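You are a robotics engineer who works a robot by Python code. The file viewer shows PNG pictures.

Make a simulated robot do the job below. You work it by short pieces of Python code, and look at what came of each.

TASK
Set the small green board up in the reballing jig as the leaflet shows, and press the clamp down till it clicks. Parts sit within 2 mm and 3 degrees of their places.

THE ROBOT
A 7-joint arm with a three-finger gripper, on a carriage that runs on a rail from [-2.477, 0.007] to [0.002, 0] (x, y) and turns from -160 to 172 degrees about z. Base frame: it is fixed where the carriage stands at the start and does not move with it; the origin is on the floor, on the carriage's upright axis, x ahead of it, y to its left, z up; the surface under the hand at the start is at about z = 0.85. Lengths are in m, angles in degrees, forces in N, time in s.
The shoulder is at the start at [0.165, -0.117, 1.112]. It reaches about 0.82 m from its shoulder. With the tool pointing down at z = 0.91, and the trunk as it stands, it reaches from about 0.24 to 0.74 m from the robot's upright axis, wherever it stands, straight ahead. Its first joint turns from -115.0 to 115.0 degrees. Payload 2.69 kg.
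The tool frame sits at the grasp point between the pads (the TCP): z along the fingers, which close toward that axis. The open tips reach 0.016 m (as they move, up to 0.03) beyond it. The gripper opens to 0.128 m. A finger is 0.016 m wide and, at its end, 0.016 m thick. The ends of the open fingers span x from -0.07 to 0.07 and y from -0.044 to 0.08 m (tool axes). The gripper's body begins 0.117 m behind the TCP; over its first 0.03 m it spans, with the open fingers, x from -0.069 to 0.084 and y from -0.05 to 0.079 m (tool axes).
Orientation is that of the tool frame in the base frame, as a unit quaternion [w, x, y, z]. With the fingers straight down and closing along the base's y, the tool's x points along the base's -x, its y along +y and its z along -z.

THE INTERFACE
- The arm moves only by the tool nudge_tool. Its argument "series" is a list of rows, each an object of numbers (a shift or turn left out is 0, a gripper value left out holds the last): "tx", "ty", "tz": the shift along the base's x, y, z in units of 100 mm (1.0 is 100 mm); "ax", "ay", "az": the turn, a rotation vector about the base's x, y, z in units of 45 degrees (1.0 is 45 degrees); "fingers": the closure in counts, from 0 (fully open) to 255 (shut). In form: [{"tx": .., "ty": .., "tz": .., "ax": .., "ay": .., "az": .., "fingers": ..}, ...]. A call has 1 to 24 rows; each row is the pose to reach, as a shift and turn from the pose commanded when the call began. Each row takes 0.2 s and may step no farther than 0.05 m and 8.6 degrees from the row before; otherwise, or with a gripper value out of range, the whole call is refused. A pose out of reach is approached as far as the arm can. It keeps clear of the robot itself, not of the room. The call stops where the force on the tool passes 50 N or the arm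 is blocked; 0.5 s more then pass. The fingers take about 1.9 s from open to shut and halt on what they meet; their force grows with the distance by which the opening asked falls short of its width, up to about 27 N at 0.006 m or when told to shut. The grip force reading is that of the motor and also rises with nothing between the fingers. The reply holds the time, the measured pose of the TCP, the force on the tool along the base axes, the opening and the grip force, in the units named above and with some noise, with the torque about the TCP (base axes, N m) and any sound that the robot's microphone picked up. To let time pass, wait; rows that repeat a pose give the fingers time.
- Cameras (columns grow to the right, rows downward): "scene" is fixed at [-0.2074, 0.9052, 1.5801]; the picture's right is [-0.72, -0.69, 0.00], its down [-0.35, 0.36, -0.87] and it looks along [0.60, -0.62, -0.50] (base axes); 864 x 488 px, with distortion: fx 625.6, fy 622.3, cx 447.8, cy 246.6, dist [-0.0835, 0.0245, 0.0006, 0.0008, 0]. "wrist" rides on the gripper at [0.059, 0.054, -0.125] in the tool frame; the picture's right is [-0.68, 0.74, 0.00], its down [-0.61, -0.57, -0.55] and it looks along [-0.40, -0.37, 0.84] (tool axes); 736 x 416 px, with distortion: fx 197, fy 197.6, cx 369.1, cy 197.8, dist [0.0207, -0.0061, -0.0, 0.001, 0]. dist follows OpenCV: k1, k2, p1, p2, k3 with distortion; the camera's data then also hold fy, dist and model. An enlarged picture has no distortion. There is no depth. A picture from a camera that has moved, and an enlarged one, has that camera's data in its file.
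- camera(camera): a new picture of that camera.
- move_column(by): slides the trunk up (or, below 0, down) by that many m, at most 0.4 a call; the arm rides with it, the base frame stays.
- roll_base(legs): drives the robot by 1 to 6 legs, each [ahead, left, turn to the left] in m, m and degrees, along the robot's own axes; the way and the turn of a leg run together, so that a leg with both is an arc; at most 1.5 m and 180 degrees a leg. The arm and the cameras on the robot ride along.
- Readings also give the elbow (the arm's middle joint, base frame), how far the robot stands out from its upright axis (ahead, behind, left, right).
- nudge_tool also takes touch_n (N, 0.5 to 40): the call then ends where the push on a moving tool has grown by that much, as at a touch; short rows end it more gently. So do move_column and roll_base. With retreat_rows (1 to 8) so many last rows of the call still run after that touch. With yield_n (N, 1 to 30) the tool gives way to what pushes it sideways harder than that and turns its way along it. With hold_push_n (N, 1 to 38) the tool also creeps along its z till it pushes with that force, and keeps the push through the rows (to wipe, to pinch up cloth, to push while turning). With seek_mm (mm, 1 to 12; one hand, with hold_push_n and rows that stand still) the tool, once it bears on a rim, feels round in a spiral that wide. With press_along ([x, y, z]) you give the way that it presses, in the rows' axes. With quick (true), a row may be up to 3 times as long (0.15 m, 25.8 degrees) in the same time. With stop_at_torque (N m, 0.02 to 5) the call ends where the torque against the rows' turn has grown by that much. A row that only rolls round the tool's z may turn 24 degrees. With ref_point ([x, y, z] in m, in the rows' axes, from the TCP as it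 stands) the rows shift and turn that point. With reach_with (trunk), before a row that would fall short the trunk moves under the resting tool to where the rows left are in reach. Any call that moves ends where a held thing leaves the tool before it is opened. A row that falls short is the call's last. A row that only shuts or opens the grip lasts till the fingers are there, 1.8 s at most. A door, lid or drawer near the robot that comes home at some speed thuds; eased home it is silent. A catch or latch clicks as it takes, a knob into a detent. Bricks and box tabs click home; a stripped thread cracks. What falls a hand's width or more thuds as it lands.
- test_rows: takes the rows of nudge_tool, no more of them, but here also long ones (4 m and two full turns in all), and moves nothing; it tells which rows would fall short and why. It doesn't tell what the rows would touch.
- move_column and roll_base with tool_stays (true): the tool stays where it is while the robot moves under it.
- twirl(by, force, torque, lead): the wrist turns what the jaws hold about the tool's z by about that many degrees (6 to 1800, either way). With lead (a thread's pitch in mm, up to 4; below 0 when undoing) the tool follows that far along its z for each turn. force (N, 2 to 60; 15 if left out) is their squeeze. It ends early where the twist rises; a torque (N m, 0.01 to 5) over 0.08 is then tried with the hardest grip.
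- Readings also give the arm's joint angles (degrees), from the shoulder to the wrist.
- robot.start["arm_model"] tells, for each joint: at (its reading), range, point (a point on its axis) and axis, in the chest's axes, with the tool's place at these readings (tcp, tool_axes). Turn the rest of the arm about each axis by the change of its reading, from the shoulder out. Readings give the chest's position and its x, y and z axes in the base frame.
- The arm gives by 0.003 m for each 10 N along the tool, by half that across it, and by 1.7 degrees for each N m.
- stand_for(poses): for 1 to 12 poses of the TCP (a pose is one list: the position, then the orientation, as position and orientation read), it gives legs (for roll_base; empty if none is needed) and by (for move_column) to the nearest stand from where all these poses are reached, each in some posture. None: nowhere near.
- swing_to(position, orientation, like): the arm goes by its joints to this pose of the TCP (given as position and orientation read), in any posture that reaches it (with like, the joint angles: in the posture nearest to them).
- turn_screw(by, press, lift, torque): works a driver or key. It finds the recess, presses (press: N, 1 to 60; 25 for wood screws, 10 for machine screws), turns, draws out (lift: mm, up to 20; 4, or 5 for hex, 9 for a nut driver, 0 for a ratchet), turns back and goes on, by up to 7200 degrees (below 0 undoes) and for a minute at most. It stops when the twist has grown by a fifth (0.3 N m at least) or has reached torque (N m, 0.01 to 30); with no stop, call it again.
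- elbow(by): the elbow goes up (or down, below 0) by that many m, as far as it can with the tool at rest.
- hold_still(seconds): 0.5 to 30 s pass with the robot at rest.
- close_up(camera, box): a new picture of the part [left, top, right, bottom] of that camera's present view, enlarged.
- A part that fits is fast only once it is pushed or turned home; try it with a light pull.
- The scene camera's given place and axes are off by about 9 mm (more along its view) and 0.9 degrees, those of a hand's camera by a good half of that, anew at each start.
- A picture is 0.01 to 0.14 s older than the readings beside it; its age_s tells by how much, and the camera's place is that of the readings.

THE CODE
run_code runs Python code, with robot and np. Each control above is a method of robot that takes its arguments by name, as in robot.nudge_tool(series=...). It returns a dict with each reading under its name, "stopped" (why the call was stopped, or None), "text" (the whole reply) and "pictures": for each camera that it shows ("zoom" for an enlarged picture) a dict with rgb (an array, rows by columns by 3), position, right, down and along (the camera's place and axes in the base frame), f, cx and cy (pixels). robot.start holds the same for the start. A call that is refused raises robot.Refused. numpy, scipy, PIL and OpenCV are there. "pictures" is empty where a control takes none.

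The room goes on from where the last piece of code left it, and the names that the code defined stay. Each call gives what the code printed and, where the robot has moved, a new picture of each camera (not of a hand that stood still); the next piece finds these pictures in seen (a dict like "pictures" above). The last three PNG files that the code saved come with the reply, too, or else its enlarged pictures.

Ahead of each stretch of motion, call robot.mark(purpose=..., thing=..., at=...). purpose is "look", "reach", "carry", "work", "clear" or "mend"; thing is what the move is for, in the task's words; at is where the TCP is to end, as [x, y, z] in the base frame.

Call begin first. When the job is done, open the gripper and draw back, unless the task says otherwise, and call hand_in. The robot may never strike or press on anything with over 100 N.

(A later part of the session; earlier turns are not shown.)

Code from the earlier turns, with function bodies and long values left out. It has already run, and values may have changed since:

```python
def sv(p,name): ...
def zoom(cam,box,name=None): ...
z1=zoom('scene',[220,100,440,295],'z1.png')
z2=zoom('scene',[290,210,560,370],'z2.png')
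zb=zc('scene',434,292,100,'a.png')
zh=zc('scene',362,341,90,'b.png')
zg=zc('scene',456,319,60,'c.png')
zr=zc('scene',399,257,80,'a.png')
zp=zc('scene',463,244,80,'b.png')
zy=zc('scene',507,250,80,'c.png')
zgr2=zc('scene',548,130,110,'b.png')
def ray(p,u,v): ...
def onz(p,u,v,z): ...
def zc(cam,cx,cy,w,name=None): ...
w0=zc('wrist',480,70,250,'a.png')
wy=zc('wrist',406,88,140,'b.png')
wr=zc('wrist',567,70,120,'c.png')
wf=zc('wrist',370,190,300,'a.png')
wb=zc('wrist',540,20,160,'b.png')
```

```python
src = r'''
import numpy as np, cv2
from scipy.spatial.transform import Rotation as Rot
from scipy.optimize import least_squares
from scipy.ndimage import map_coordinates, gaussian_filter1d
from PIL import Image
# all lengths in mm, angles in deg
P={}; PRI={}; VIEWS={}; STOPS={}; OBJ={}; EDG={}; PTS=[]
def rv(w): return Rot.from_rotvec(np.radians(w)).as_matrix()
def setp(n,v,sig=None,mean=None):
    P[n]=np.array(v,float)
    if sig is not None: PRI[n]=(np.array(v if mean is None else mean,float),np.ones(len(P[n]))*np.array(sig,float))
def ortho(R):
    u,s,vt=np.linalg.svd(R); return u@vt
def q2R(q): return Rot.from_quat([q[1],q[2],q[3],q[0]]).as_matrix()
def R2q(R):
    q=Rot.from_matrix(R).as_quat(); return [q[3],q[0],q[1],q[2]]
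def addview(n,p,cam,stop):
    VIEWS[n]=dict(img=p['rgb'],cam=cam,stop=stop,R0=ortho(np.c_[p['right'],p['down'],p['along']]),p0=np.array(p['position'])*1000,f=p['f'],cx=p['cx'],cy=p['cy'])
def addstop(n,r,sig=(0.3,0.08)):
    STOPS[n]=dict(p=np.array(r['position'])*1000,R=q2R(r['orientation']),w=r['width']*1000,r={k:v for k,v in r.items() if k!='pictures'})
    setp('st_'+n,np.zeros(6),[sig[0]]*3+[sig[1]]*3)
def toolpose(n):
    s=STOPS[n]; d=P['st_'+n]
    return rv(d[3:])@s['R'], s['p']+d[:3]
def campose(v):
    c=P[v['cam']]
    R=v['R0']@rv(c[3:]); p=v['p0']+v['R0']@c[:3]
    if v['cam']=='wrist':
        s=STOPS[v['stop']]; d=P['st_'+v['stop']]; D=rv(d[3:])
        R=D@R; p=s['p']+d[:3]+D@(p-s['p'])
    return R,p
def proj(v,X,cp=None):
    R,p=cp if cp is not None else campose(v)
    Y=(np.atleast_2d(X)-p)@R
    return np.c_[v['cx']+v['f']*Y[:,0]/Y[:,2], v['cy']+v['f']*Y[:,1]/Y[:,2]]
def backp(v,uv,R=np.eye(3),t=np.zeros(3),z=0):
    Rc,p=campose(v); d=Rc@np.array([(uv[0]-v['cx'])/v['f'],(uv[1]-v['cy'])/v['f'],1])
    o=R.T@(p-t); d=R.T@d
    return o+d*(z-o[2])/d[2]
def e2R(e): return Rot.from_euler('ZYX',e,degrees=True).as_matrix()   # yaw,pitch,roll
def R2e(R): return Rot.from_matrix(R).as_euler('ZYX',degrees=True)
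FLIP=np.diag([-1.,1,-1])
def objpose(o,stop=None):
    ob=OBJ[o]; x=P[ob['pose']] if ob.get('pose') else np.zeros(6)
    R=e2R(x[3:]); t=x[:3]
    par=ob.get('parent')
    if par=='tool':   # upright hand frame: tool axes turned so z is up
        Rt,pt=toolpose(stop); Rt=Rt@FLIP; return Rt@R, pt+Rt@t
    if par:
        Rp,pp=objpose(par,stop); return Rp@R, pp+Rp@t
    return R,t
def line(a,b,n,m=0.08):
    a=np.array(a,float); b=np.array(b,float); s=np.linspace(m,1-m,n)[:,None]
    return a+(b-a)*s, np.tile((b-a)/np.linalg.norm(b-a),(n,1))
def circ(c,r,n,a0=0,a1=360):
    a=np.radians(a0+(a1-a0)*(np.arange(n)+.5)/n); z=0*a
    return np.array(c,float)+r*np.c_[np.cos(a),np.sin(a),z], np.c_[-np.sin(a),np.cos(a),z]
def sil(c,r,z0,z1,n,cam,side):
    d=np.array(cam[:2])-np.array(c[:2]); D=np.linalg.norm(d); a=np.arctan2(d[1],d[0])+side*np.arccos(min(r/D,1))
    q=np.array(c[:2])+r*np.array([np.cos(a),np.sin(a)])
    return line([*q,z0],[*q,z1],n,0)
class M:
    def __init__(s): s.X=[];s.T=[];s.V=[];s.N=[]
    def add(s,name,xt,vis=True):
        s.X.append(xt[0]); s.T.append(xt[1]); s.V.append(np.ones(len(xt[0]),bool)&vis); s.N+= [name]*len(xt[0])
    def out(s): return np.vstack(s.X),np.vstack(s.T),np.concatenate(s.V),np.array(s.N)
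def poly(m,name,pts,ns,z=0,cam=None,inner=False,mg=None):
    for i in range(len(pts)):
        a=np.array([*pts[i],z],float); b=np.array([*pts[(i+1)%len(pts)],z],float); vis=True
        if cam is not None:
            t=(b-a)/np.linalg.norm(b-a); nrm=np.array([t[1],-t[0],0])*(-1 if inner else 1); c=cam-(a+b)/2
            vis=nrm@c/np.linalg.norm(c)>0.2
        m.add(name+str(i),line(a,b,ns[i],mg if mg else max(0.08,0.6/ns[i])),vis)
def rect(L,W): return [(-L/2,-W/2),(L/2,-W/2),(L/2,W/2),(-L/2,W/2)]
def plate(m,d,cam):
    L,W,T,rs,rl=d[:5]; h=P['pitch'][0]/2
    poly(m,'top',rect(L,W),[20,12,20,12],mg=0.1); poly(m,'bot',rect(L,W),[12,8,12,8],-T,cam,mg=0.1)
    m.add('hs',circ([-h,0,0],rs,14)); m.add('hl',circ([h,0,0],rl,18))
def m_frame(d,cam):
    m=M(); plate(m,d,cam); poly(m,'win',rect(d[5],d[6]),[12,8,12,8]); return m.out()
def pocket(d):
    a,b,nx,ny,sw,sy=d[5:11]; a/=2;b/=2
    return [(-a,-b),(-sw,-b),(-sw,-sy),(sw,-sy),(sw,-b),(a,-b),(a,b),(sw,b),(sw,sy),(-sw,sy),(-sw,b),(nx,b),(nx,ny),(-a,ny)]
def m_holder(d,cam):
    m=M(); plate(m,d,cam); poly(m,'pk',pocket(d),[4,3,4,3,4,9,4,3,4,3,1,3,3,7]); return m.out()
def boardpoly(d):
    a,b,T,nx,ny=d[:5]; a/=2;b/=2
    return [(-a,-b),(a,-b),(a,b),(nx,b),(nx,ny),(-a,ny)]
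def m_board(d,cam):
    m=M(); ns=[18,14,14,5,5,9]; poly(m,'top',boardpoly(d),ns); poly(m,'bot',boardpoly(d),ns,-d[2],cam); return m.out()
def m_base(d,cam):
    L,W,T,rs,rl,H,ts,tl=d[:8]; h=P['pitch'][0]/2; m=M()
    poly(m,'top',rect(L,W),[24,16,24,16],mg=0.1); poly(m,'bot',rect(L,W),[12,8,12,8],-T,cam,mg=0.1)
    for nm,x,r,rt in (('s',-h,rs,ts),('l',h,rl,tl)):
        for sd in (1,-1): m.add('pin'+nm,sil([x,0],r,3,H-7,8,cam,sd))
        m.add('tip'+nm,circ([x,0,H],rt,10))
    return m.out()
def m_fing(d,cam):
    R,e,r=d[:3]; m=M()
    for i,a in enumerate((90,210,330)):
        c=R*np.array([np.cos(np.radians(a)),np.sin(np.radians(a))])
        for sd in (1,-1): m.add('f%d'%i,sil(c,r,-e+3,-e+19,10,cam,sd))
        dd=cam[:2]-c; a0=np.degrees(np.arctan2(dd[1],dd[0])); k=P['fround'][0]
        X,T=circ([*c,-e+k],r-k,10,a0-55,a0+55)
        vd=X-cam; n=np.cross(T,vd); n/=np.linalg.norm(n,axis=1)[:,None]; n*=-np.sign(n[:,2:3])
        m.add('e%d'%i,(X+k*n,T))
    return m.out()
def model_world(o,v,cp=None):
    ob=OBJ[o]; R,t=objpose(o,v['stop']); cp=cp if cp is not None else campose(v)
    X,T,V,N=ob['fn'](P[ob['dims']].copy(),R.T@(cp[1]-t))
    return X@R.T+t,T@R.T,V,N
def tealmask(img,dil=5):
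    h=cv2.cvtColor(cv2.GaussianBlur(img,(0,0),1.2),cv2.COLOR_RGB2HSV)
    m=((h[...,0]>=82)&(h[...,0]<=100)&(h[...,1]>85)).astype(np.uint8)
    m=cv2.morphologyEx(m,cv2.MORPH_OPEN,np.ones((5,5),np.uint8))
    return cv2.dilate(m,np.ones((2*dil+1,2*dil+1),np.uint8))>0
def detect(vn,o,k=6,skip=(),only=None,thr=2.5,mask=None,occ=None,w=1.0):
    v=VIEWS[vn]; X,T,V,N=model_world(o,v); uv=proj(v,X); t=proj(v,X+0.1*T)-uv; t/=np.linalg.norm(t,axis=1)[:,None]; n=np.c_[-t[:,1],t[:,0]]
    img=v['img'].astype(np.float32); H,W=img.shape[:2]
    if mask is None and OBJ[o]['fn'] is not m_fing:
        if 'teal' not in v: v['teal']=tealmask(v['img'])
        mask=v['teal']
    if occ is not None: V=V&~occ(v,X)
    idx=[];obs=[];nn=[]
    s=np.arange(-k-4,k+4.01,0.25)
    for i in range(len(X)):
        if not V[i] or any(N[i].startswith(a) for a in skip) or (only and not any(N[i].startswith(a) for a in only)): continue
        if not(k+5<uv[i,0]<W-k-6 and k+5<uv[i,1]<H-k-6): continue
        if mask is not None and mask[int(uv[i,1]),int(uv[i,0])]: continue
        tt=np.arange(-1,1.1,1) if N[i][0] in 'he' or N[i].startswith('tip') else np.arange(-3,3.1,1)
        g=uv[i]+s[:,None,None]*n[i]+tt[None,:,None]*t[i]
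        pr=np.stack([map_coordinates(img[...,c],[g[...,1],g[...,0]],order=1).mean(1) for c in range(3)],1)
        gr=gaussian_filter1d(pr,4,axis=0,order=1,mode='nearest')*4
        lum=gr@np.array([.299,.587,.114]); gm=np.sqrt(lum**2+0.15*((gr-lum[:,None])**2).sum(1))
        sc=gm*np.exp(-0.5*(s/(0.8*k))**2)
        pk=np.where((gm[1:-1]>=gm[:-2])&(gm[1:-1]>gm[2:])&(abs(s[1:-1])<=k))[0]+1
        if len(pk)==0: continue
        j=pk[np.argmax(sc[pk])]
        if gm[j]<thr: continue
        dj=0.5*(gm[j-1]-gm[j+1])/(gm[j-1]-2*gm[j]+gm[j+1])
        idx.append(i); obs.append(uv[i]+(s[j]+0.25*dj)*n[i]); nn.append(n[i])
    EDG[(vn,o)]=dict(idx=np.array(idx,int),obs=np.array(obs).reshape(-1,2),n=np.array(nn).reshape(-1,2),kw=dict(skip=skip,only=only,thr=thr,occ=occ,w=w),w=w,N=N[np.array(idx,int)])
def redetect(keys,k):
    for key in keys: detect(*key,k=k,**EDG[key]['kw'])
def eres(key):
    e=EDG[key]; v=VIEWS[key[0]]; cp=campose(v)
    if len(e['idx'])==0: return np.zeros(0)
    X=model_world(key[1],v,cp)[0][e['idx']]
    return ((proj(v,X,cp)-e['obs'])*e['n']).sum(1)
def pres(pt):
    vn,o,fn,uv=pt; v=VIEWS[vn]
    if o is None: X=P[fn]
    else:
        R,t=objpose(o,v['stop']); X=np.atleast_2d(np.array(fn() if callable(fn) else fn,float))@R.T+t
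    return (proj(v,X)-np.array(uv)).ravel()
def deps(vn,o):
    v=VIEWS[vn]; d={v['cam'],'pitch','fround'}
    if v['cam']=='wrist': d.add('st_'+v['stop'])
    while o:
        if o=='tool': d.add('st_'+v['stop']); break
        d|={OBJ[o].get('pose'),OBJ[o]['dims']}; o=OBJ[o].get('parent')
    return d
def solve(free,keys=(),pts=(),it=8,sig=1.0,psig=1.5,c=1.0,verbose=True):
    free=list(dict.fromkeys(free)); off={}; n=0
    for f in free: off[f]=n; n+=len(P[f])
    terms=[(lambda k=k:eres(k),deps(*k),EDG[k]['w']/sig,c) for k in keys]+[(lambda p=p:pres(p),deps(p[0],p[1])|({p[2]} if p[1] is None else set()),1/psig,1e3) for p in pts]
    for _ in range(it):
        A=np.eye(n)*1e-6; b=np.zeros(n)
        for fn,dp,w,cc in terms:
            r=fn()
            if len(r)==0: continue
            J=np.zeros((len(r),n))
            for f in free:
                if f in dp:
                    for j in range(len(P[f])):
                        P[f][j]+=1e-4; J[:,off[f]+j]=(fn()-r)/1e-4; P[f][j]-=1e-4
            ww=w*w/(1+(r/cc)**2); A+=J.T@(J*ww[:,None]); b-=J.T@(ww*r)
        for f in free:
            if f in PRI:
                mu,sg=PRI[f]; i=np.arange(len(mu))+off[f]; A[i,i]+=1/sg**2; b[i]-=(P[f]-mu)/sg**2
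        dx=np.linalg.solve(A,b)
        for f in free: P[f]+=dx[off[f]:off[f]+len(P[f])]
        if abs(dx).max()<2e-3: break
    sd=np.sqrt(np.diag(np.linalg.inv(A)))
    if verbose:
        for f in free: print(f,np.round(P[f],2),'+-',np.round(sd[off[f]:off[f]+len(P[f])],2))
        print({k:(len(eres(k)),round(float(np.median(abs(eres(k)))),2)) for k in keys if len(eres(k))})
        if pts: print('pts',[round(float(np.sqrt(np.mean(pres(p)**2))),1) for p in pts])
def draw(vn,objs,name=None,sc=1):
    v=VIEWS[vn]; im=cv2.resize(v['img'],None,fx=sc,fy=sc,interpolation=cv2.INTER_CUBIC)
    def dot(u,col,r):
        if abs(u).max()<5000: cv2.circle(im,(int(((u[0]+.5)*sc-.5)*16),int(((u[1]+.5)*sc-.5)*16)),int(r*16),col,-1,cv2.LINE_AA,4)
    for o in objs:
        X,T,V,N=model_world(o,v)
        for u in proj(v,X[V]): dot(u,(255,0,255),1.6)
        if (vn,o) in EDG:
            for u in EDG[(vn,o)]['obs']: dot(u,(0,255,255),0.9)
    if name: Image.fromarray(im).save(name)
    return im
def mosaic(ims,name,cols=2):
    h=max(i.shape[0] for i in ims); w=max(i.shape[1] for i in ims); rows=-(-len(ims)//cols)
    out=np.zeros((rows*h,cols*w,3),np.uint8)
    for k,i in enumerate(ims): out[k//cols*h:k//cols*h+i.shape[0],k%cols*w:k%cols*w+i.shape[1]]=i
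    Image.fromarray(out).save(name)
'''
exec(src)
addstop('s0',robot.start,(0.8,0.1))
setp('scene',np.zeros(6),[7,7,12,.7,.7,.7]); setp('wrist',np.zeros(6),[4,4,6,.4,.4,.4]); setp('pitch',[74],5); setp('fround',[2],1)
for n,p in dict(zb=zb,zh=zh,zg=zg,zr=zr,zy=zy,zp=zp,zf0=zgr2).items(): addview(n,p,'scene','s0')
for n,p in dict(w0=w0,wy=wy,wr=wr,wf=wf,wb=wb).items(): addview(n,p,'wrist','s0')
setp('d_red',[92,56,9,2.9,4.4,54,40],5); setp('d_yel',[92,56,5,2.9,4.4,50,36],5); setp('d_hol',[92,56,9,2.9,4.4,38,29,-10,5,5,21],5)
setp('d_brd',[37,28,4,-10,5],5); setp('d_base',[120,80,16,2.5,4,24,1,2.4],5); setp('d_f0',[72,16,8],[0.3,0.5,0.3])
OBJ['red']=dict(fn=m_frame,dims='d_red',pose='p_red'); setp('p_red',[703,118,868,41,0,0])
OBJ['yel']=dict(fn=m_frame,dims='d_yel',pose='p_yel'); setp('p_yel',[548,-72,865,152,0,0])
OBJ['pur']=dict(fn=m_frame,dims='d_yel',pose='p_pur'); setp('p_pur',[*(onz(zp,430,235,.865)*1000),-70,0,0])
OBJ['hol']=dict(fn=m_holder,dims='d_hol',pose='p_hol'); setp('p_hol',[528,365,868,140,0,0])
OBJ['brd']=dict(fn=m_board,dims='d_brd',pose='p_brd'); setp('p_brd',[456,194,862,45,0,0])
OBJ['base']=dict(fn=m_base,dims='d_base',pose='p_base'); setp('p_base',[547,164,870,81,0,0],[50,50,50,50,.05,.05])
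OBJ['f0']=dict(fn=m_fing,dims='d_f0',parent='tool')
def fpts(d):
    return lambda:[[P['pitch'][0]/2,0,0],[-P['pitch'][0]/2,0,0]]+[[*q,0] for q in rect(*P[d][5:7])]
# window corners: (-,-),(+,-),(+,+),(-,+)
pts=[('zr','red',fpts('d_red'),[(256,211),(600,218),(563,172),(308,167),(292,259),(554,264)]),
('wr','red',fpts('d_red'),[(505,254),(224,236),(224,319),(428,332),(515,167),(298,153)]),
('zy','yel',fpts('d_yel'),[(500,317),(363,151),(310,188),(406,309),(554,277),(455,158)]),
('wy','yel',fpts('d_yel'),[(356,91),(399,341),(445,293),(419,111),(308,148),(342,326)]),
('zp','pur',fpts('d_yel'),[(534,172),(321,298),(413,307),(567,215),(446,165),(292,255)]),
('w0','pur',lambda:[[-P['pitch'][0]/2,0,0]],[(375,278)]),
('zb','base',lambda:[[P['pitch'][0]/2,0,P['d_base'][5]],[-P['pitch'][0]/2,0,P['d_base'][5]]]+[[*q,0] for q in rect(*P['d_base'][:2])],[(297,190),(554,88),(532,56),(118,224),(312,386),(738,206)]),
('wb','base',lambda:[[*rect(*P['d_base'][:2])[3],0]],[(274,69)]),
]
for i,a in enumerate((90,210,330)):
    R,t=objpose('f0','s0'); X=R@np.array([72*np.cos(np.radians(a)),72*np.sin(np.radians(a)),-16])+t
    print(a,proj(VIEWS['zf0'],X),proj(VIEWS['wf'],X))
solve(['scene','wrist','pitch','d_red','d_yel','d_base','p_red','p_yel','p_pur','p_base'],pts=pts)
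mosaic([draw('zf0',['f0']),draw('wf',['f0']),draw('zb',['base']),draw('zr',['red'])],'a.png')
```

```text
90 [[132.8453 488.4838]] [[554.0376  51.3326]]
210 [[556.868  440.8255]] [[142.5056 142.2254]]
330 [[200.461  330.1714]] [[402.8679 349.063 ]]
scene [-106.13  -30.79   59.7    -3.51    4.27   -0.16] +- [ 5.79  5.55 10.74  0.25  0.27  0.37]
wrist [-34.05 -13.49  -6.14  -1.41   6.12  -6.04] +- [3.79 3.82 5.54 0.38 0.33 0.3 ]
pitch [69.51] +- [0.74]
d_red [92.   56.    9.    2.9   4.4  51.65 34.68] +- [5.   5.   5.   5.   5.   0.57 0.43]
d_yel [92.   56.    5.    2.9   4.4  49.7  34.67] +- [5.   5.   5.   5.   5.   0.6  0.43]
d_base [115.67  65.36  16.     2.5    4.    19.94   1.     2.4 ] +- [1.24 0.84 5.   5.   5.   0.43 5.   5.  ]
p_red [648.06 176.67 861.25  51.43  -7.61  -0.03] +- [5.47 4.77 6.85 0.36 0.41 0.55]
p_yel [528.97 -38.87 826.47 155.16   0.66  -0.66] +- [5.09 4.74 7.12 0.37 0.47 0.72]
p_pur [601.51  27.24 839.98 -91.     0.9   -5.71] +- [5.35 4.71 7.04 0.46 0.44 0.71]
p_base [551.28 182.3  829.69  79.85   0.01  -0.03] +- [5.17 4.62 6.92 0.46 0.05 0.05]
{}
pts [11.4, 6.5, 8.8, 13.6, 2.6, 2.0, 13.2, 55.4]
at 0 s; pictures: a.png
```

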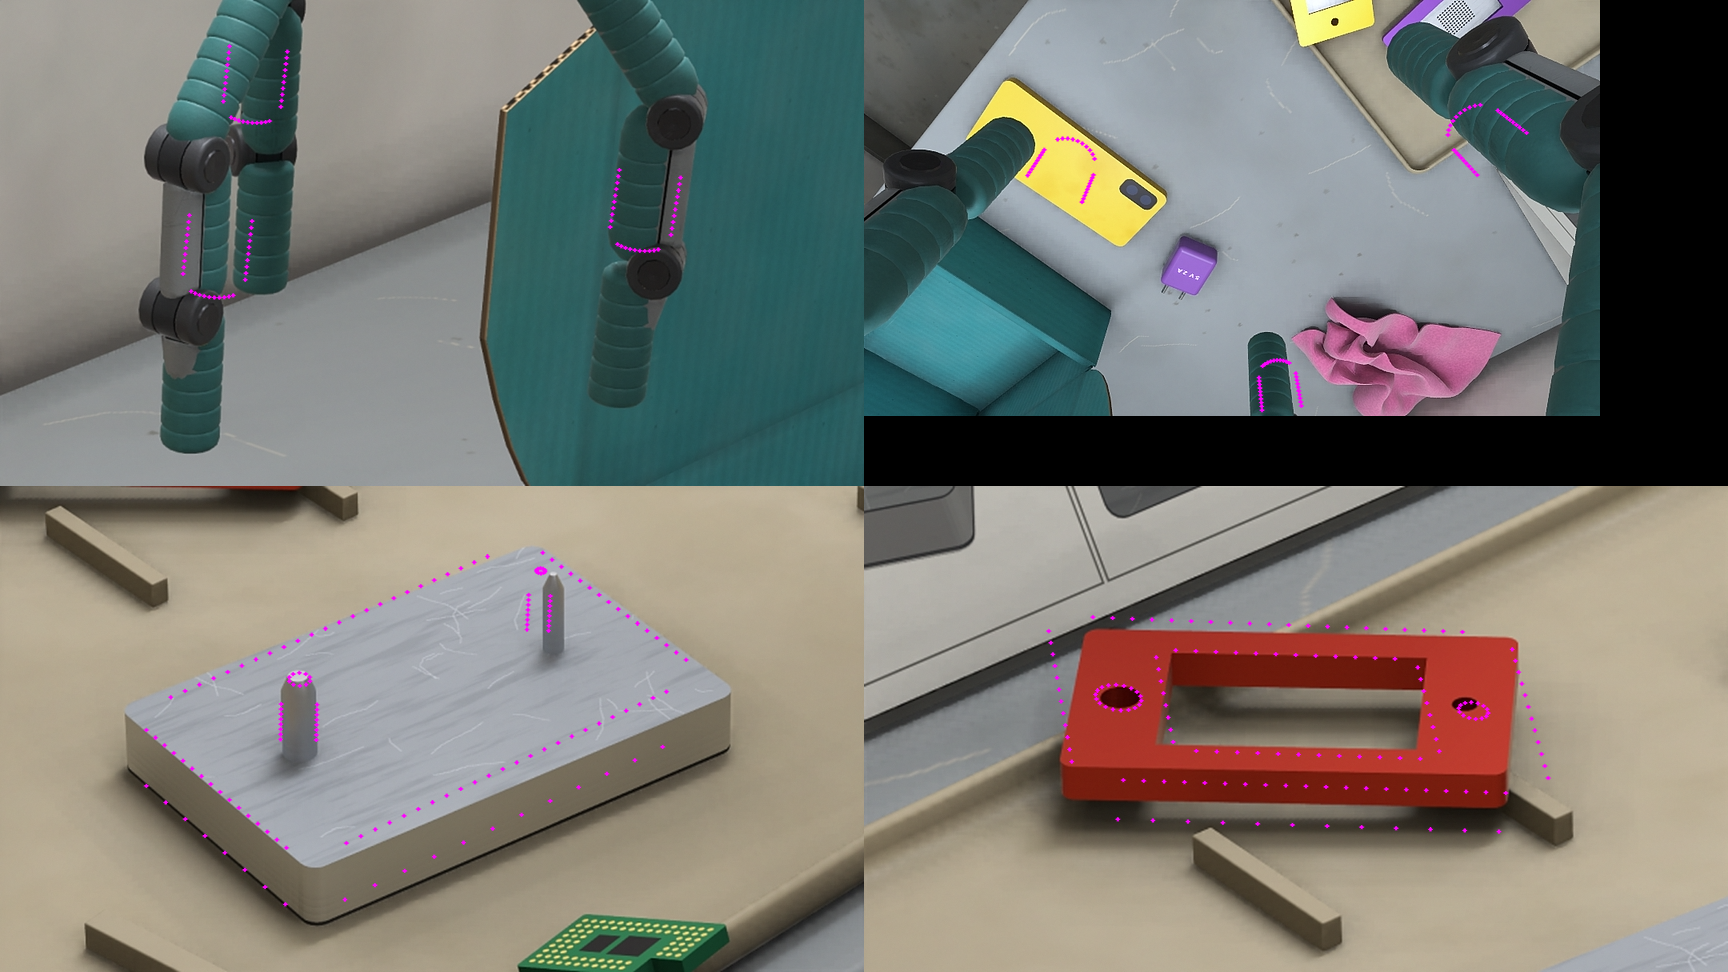

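```python
pts[-1]=('wb','base',lambda:[[*rect(*P['d_base'][:2])[0],0]],[(274,69)])
P['scene'][:]=0;P['wrist'][:]=0
tips=[[72*np.cos(np.radians(a)),72*np.sin(np.radians(a)),-15.5] for a in (90,210,330)]
pts+= [('zf0','f0',tips,[(190,443),(616,397),(259,284)]),('wf','f0',tips,[(558,56),(141,145),(402,345)])]
def hp():
    pk=pocket(P['d_hol'].copy()); h=P['pitch'][0]/2
    return [[h,0,0],[-h,0,0]]+[[*pk[i],0] for i in (0,1,2,3,4,5,6,7,8,9,11,12,13)]
pts+=[('zh','hol',hp,[(438,317),(443,108),(372,149),(370,187),(335,186),(333,227),(368,228),(366,267),(512,272),(513,233),(548,234),(548,194),(513,178),(468,177),(469,153)]),
('zg','brd',lambda:[[*q,0] for q in boardpoly(P['d_brd'].copy())]+[[*boardpoly(P['d_brd'].copy())[i],-P['d_brd'][2]] for i in (0,2,3,5)],[(602,179),(367,162),(259,247),(443,262),(477,234),(530,237),(607,206),(265,274),(448,289),(534,264)])]
FREE=['scene','wrist','pitch','d_red','d_yel','d_base','d_hol','d_brd','p_red','p_yel','p_pur','p_base','p_hol','p_brd']
solve(FREE,pts=pts,it=30)
mosaic([draw('zf0',['f0']),draw('wf',['f0']),draw('zb',['base']),draw('zr',['red']),draw('zh',['hol']),draw('zg',['brd'])],'a.png')
```

```text
scene [ 5.17  5.15  3.97 -0.3  -0.82 -0.34] +- [4.13 3.68 5.06 0.16 0.18 0.17]
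wrist [-0.59 -1.33 -0.89 -0.41  0.07  0.05] +- [0.8  0.86 0.58 0.28 0.24 0.16]
pitch [71.71] +- [0.39]
d_red [92.   56.    9.    2.9   4.4  53.77 35.56] +- [5.   5.   5.   5.   5.   0.35 0.29]
d_yel [92.   56.    5.    2.9   4.4  51.53 33.81] +- [5.   5.   5.   5.   5.   0.38 0.27]
d_base [119.61  79.94  16.     2.5    4.    21.15   1.     2.4 ] +- [0.66 0.64 5.   5.   5.   0.37 5.   5.  ]
d_hol [ 92.    56.     9.     2.9    4.4   40.36  28.93 -11.83   5.34   6.98  21.53] +- [5.   5.   5.   5.   5.   0.69 3.52 0.43 0.68 0.21 2.61]
d_brd [ 37.28  27.47   3.88 -10.44   4.98] +- [4.   3.2  0.43 1.16 0.66]
p_red [692.4  147.15 869.8   44.39  -1.16  -1.72] +- [1.55 1.5  1.75 0.26 0.34 0.51]
p_yel [543.92 -42.71 865.36 153.91   0.85   1.81] +- [0.99 1.11 1.26 0.26 0.38 0.67]
p_pur [632.69   6.64 864.58 -86.27  -0.14  -0.14] +- [1.34 1.35 1.53 0.4  0.39 0.7 ]
p_base [542.39 186.24 869.04  81.25   0.     0.  ] +- [1.24 1.48 1.5  0.28 0.05 0.05]
p_hol [578.23 343.03 812.71 140.84  -2.63  -7.23] +- [95.57 67.67 92.22  0.56  5.01  0.48]
p_brd [449.04 217.89 864.56  14.7   16.3    6.92] +- [68.47 70.95 73.57  2.31  1.44  2.2 ]
{}
pts [0.5, 0.3, 0.5, 0.7, 0.5, 0.1, 1.0, 1.6, 0.9, 2.6, 0.3, 0.4]
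at 0 s; pictures: a.png
```

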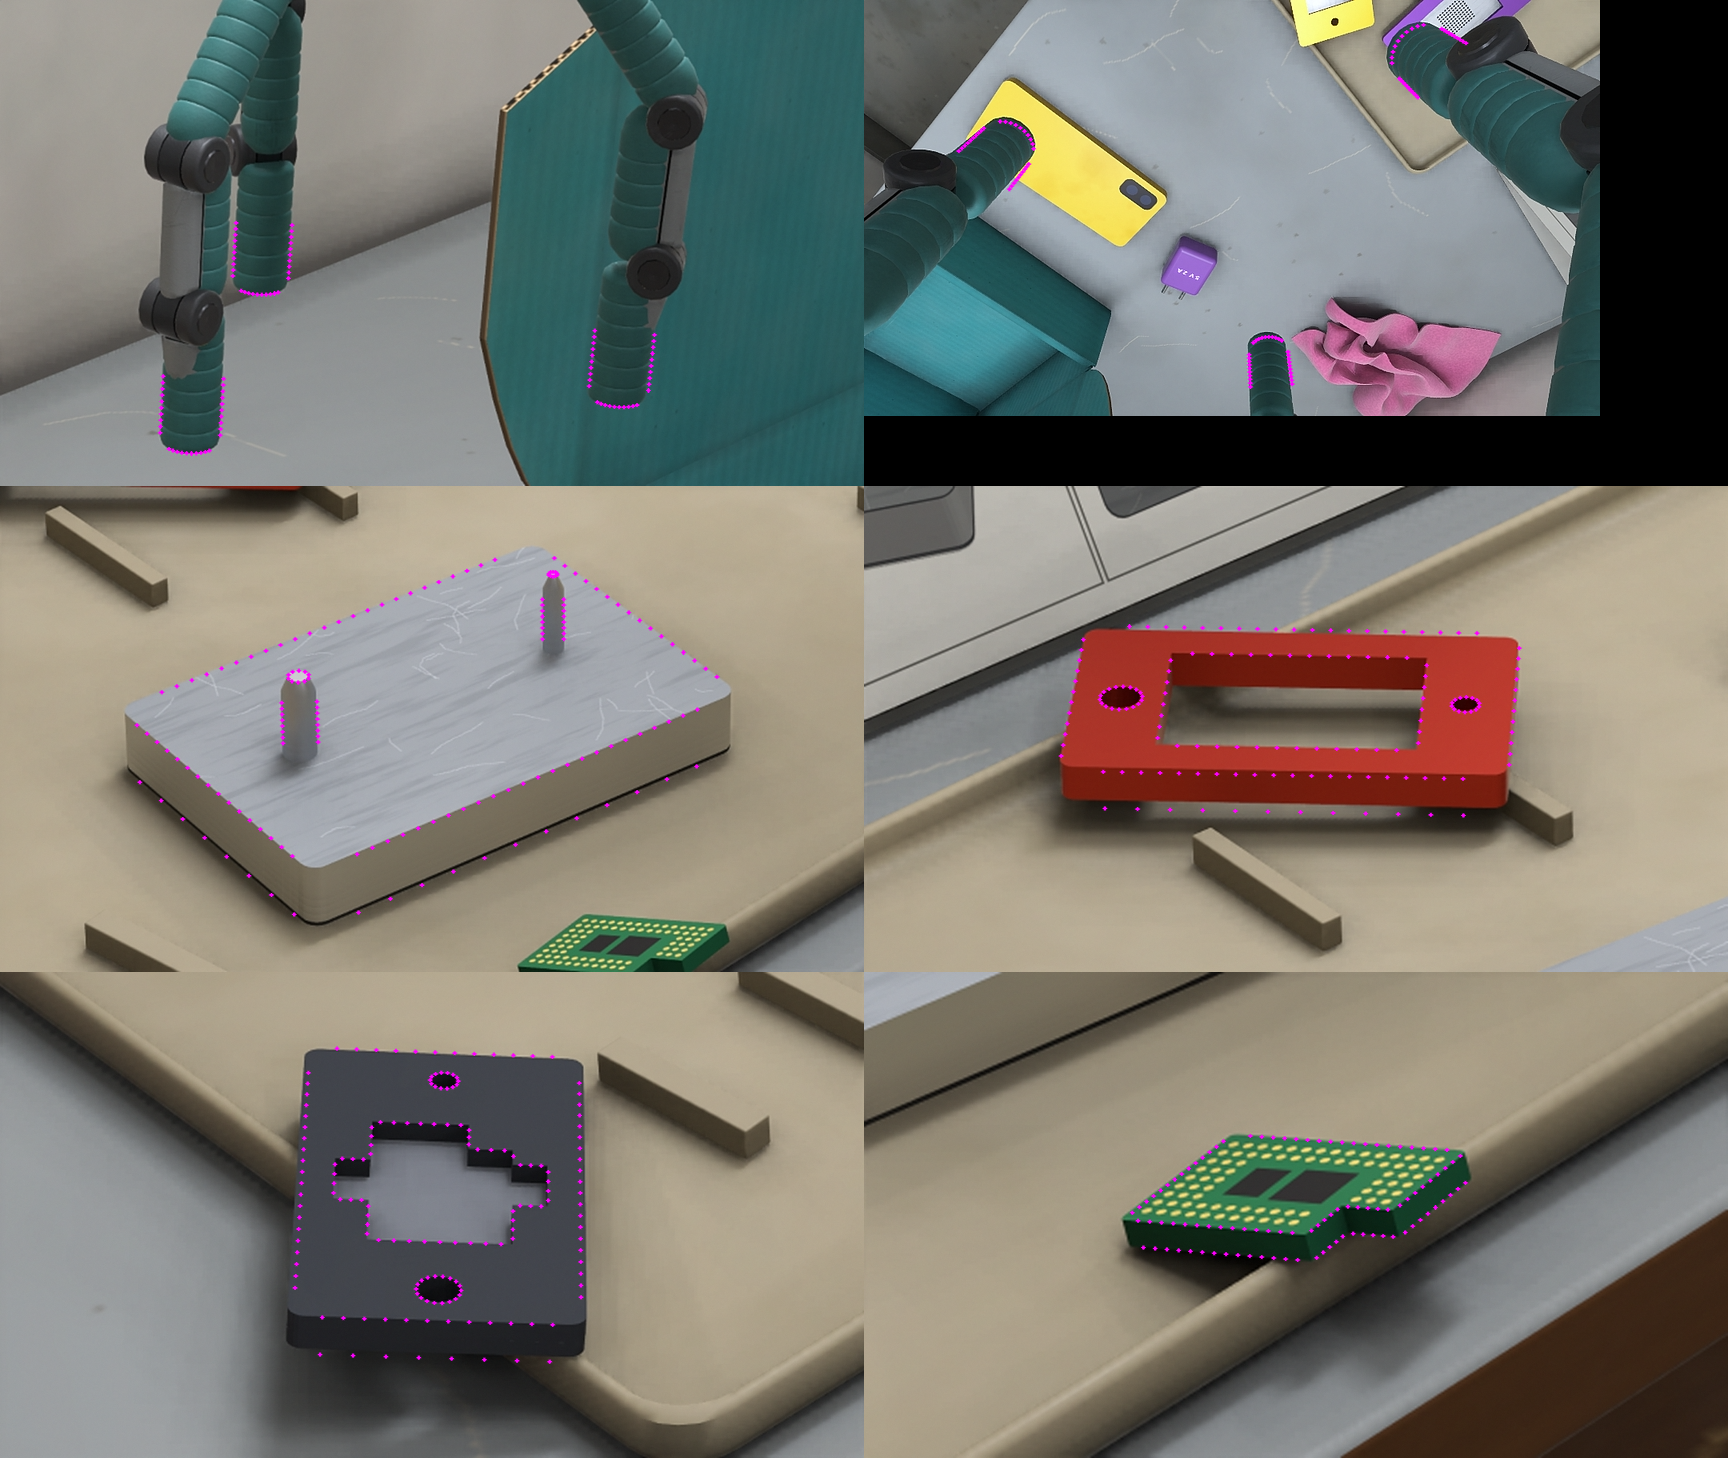

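```python
setp('p_hol',P['p_hol'],[500,500,2,50,20,20],[525,380,867,140,0,0]); setp('p_brd',P['p_brd'],[500,500,2,50,20,20],[450,218,862,15,0,0])
solve(FREE,pts=pts,it=30,verbose=False)
P['d_red'][:3]=[92,54,8];P['d_yel'][:3]=[92,54,5];P['d_hol'][:3]=[92,54,8];P['d_base'][2]=15
def fullproj(cam,X,stop):
    # pixel in the full picture of a base-frame point (mm)
    p=robot.camera(camera=cam)['pictures'][cam]
    v=dict(cam=cam,stop=stop,R0=ortho(np.c_[p['right'],p['down'],p['along']]),p0=np.array(p['position'])*1000)
    R,c=campose(v); Y=(np.atleast_2d(X)-c)@R
    K=np.array([[p['f'],0,p['cx']],[0,p['fy'],p['cy']],[0,0,1]])
    return cv2.projectPoints(Y,np.zeros(3),np.zeros(3),K,np.array(p['dist'],float))[0].reshape(-1,2)
def shoot(cam,stop,X,name,margin=1.25,wmin=None):
    uv=fullproj(cam,X,stop); W,H=(864,488) if cam=='scene' else (736,416)
    uv=np.clip(uv,0,[W,H]); lo,hi=uv.min(0),uv.max(0); c=(lo+hi)/2
    w=max((hi-lo)[0]*margin,(hi-lo)[1]*margin*W/H,wmin or (110 if cam=='scene' else 116)); w=min(w,W)
    p=zc(cam,c[0],c[1],w); addview(name,p,cam,stop); return name
def objpts(o,stop,only=None):
    R,t=objpose(o,stop); X,T,V,N=OBJ[o]['fn'](P[OBJ[o]['dims']].copy(),np.array([-59,54,125.]))
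    if only: X=X[[any(n.startswith(a) for a in only) for n in N]]
    return X@R.T+t
for i in range(3): shoot('wrist','s0',objpts('f0','s0',['f%d'%i,'e%d'%i]),'wf0_%d'%i)
K0=[('zb','base'),('zh','hol'),('zg','brd'),('zr','red'),('zy','yel'),('zp','pur'),('wy','yel'),('wr','red'),('w0','yel'),('w0','red'),('wb','base')]
for k in K0: detect(*k,k=7,skip=('bot',) if k[1]=='base' else ())
detect('w0','pur',k=5,only=('top3','hs','win3')); K0.append(('w0','pur'))
detect('zf0','f0',k=6); K0.append(('zf0','f0'))
for i in range(3): detect('wf0_%d'%i,'f0',k=14,only=['f%d'%i,'e%d'%i],w=0.5); K0.append(('wf0_%d'%i,'f0'))
FREE+=['d_f0','fround','st_s0']
solve(FREE,K0,verbose=False); redetect(K0,4); solve(FREE,K0)
mosaic([draw('zf0',['f0'])]+[draw('wf0_%d'%i,['f0']) for i in range(3)],'a.png')
mosaic([draw('zb',['base']),draw('zr',['red']),draw('zh',['hol']),draw('zg',['brd']),draw('wy',['yel']),draw('wr',['red'])],'b.png')
```

```text
scene [ 3.44  4.24  0.54 -0.36 -0.75 -0.4 ] +- [2.5  2.27 5.   0.09 0.1  0.09]
wrist [ 1.1   1.4  -3.2  -0.1  -0.31 -0.1 ] +- [0.25 0.43 0.79 0.09 0.08 0.03]
pitch [71.9] +- [0.27]
d_red [91.97 54.    8.04  2.69  4.19 53.88 35.96] +- [0.35 0.21 0.08 0.05 0.04 0.22 0.15]
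d_yel [91.96 54.07  4.04  2.67  4.16 51.9  33.94] +- [0.35 0.21 0.06 0.04 0.04 0.22 0.14]
d_base [120.12  80.02  16.     2.5    4.    20.72   0.15   2.25] +- [0.47 0.35 5.   0.06 0.06 0.13 0.15 0.11]
d_hol [ 91.94  54.07   7.04   2.7    4.18  40.66  26.71 -11.94   4.94   6.95  19.98] +- [0.42 0.23 0.13 0.07 0.06 0.25 0.16 0.22 0.12 0.1  0.11]
d_brd [ 39.6   26.55   3.86 -11.53   4.69] +- [0.91 0.82 0.04 0.31 0.2 ]
p_red [692.49 147.64 869.12  44.26  -1.02  -1.04] +- [1.18 1.37 1.36 0.11 0.11 0.12]
p_yel [543.31 -42.58 865.03 153.85   0.7    1.92] +- [0.92 0.95 1.28 0.11 0.11 0.13]
p_pur [632.44   6.86 864.05 -86.16  -0.02  -0.09] +- [1.02 1.05 1.31 0.13 0.1  0.13]
p_base [541.93 187.02 869.02  80.98  -0.01   0.01] +- [1.04 1.44 1.32 0.14 0.05 0.05]
p_hol [521.21 384.32 867.01 141.09  -5.78  -7.15] +- [2.81 3.03 1.99 0.12 0.17 0.16]
p_brd [450.67 216.69 862.02  10.84  18.65   4.17] +- [2.57 3.05 2.   1.58 0.96 1.46]
d_f0 [72.02 16.01  7.85] +- [0.26 0.5  0.04]
fround [1.83] +- [0.57]
st_s0 [ 0.05  0.01  0.04 -0.03 -0.01 -0.03] +- [0.8  0.8  0.8  0.08 0.09 0.09]
{('zb', 'base'): (132, 0.07), ('zh', 'hol'): (146, 0.07), ('zg', 'brd'): (97, 0.13), ('zr', 'red'): (148, 0.1), ('zy', 'yel'): (156, 0.05), ('zp', 'pur'): (156, 0.06), ('wy', 'yel'): (136, 0.07), ('wr', 'red'): (144, 0.13), ('w0', 'yel'): (136, 0.2), ('w0', 'red'): (140, 0.29), ('wb', 'base'): (5, 0.08), ('w0', 'pur'): (34, 0.24), ('zf0', 'f0'): (89, 0.26), ('wf0_0', 'f0'): (30, 1.14), ('wf0_1', 'f0'): (30, 0.6), ('wf0_2', 'f0'): (30, 0.19)}
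at 0 s; pictures: a.png, b.png
```

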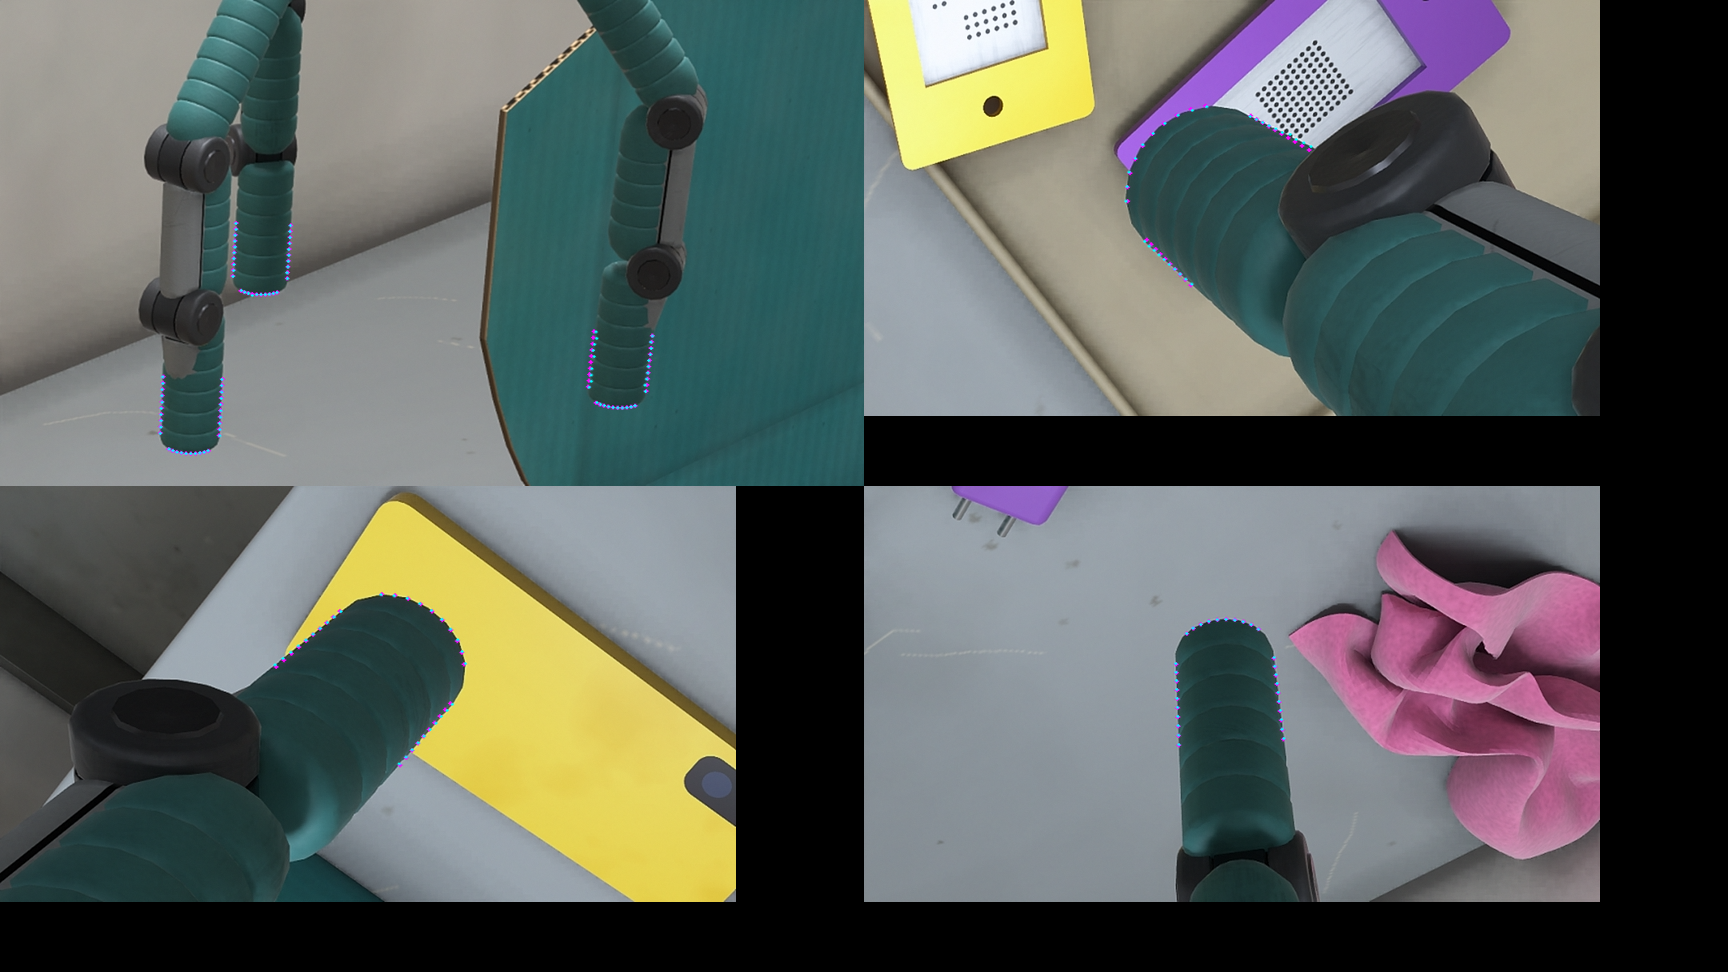

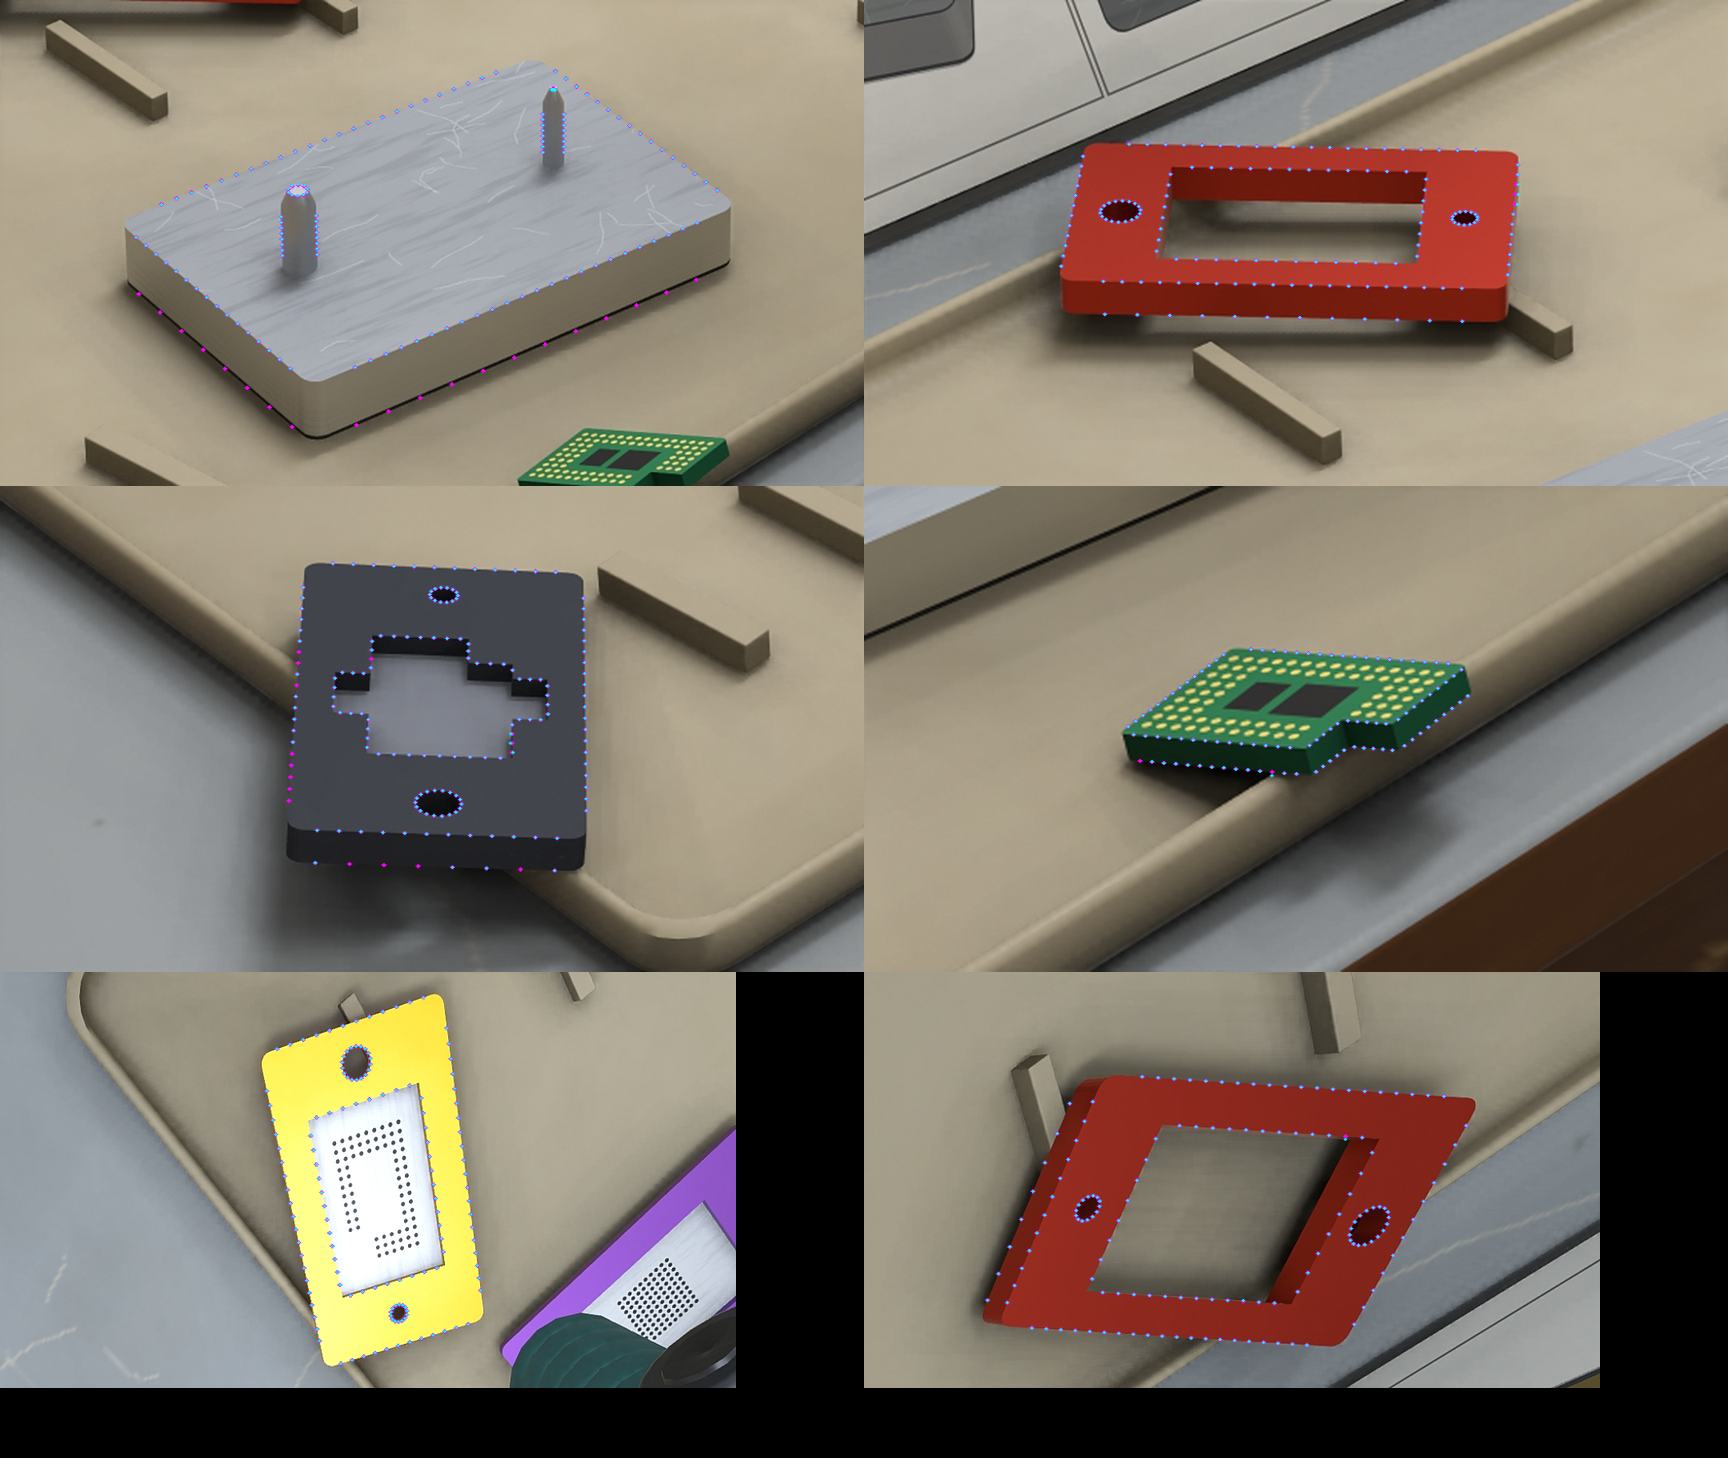

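```python
src2=r'''
from scipy.spatial.transform import Slerp
from scipy.interpolate import BSpline
def rowof(R,p,f=None):
    d=(np.array(p)-CMD['p'])/100; w=np.degrees(Rot.from_matrix(R@CMD['R'].T).as_rotvec())/45
    r=dict(tx=float(d[0]),ty=float(d[1]),tz=float(d[2]),ax=float(w[0]),ay=float(w[1]),az=float(w[2]))
    if f is not None: r['fingers']=float(f)
    return r
def plan(R,p,via=(),f=None,v=30,wv=6.5,nmin=2,rspan=(0,1),fspan=(0,1),ease=True):
    # hand-frame pose R,p (mm); smooth Bezier through control points via; v mm per row at most
    C=np.array([CMD['p'],*via,p],float); k=min(3,len(C)-1); kn=np.r_[[0]*k,np.linspace(0,1,len(C)-k+1),[1]*k]
    X=BSpline(kn,C,k)(np.linspace(0,1,400)); L=np.r_[0,np.cumsum(np.linalg.norm(np.diff(X,axis=0),axis=1))]+np.linspace(0,1e-9,400)
    sl=Slerp([0,1],Rot.from_matrix([CMD['R'],R]))
    for n in range(nmin,25):
        t=np.arange(n+1)/n; s=(0.35*t+0.65*(3*t*t-2*t**3)) if ease else t
        ps=np.stack([np.interp(s*L[-1],L,X[:,i]) for i in range(3)],1)
        Rs=sl(np.clip((s-rspan[0])/(rspan[1]-rspan[0]),0,1))
        if np.linalg.norm(np.diff(ps,axis=0),axis=1).max()<=v and np.degrees((Rs[1:]*Rs[:-1].inv()).magnitude()).max()<=wv: break
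    fs=[None]*(n+1) if f is None else np.round(CMD['f']+(f-CMD['f'])*np.clip((s-fspan[0])/(fspan[1]-fspan[0]),0,1))
    return [(Rs[i].as_matrix(),ps[i],fs[i]) for i in range(1,n+1)]
LOG=[]
def run(path,**kw):
    r=robot.nudge_tool(series=[rowof(*q) for q in path],**kw)
    fs=[q[2] for q in path if q[2] is not None]
    if fs: CMD['f']=fs[-1]
    if r['stopped']: CMD['R']=q2R(r['orientation'])@FLIP; CMD['p']=np.array(r['position'])*1000
    else: CMD['R'],CMD['p']=path[-1][0],np.array(path[-1][1])
    print(len(path),'rows; stopped:',r['stopped']); print(r['text']); print('cmd',CMD['p'].round(2),R2e(CMD['R']).round(2),'read',R2e(q2R(r['orientation'])@FLIP).round(2))
    LOG.append((dict(CMD),{k:v for k,v in r.items() if k!='pictures'}))
    return r
def Rz(a): return e2R([a,0,0])
def grip_pose(Rp,tp,phi,off):
    # hand pose for a part at Rp,tp: hand turned by phi in the part, TCP at off in the part
    return Rp@Rz(phi), tp+Rp@np.array(off,float)
'''
exec(src2)
CMD=dict(R=np.eye(3),p=np.array(robot.start['position'])*1000,f=0)
# round sizes found by the fit
setp('pitch',[72],0.02)
setp('d_red',[92,54,8,2.7,4.2,54,36],0.05); setp('d_yel',[92,54,4,2.7,4.2,52,34],0.05)
setp('d_hol',[92,54,7,2.7,4.2,40.7,26.7,-12,5,7,20],[.05]*5+[.5]*6); setp('d_brd',[40,26,3.8,-11.7,4.7],[.2,.2,.3,.5,.5])
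setp('d_base',[120,80,15,2.5,4,20.8,0.9,2.3],[.05,.05,1,.05,.05,.5,.3,.3])
detect('zb','base',k=4,skip=('bot','tips'))
solve(FREE,K0)
Rb,tb=objpose('base')
poses=[grip_pose(*objpose('hol'),-120,[0,-11.67,24]),grip_pose(Rb,tb,-120,[0,-11.67,31]),
 grip_pose(*objpose('brd'),-50,[4,4,27]),grip_pose(Rb,tb,-50,[4,4,35]),
 grip_pose(*objpose('yel'),-120,[0,-11.67,24]),grip_pose(Rb,tb,-120,[0,-11.67,35]),
 grip_pose(*objpose('red'),-60,[0,11.67,24]),grip_pose(Rb,tb,-60,[0,11.67,43])]
for R,p in poses: print(p.round(1),R2e(R).round(1))
print(robot.test_rows(series=[rowof(*q) for q in poses])['text'])
# leaflet corners and tray
addview('z1',z1,'scene','s0'); addview('z2',z2,'scene','s0')
print('leaflet foot',backp(VIEWS['z1'],(315,472),z=850),backp(VIEWS['z1'],(690,314),z=850),'back',backp(VIEWS['z1'],(208,391),z=850))
print('tray',[backp(VIEWS['z2'],q,z=862).round(0) for q in [(42,266),(540,27),(822,155),(320,466)]])
```

```text
scene [ 3.88  3.45  0.26 -0.41 -0.77 -0.38] +- [2.38 1.68 1.18 0.07 0.09 0.08]
wrist [ 1.14  1.36 -3.18 -0.1  -0.33 -0.1 ] +- [0.24 0.41 0.48 0.09 0.07 0.03]
pitch [71.99] +- [0.02]
d_red [92.01 54.01  8.01  2.69  4.2  53.98 35.99] +- [0.04 0.04 0.04 0.03 0.03 0.04 0.04]
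d_yel [92.01 54.04  4.02  2.68  4.17 51.98 33.98] +- [0.04 0.04 0.04 0.03 0.03 0.04 0.04]
d_base [120.01  80.    15.     2.5    4.    21.     0.9    2.28] +- [0.05 0.05 1.   0.04 0.04 0.12 0.3  0.09]
d_hol [ 92.    54.01   7.     2.7    4.19  40.7   26.69 -11.96   4.94   6.96  19.97] +- [0.05 0.05 0.05 0.04 0.04 0.17 0.12 0.2  0.11 0.1  0.07]
d_brd [ 40.04  26.07   3.87 -11.65   4.6 ] +- [0.18 0.17 0.04 0.14 0.13]
p_red [692.61 147.78 868.88  44.23  -1.01  -1.02] +- [0.99 0.98 0.94 0.11 0.09 0.1 ]
p_yel [543.35 -42.45 864.7  153.84   0.65   1.91] +- [0.88 0.9  0.89 0.11 0.08 0.12]
p_pur [632.54   6.97 863.71 -86.12   0.06  -0.06] +- [0.9  0.94 0.9  0.13 0.08 0.11]
p_base [542.   187.12 868.82  81.02   0.01   0.  ] +- [1.01 0.94 0.92 0.13 0.05 0.05]
p_hol [520.3  385.17 867.92 141.11  -5.89  -7.19] +- [1.61 1.25 1.24 0.12 0.09 0.15]
p_brd [450.17 217.38 862.44  10.05  19.13   3.39] +- [2.09 2.1  1.83 0.41 0.22 0.31]
d_f0 [72.03 16.1   7.85] +- [0.07 0.49 0.03]
fround [1.88] +- [0.55]
st_s0 [ 0.05  0.01 -0.18  0.   -0.01 -0.04] +- [0.8  0.8  0.75 0.07 0.07 0.09]
{('zb', 'base'): (122, 0.07), ('zh', 'hol'): (146, 0.08), ('zg', 'brd'): (97, 0.13), ('zr', 'red'): (148, 0.12), ('zy', 'yel'): (156, 0.08), ('zp', 'pur'): (156, 0.05), ('wy', 'yel'): (136, 0.1), ('wr', 'red'): (144, 0.13), ('w0', 'yel'): (136, 0.17), ('w0', 'red'): (140, 0.28), ('wb', 'base'): (5, 0.03), ('w0', 'pur'): (34, 0.24), ('zf0', 'f0'): (89, 0.25), ('wf0_0', 'f0'): (30, 1.05), ('wf0_1', 'f0'): (30, 0.57), ('wf0_2', 'f0'): (30, 0.2)}
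[527.7 390.2 893.1] [20.5 -3.2  8.7]
[553.5 185.3 899.8] [-39.  -0.  -0.]
[462.3 221.9 886.8] [-42.2  14.7 -12.8]
[538.7 191.7 903.8] [31.  0. -0.]
[548.6 -31.1 888.3] [33.8  1.3 -1.5]
[553.5 185.3 903.8] [-39.  -0.  -0.]
[683.9 156.1 892.7] [-15.8  -1.4   0.4]
[530.5 188.9 911.8] [21.  0. -0.]
every row is in reach
leaflet foot [782.9306 392.274  850.    ] [758.9785 -23.2431 850.    ] back [966.2547 389.5726 850.    ]
tray [array([721., 397., 862.]), array([721., -78., 862.]), array([439., -79., 862.]), array([440., 396., 862.])]
at 0 s; pictures: scene, wrist
```

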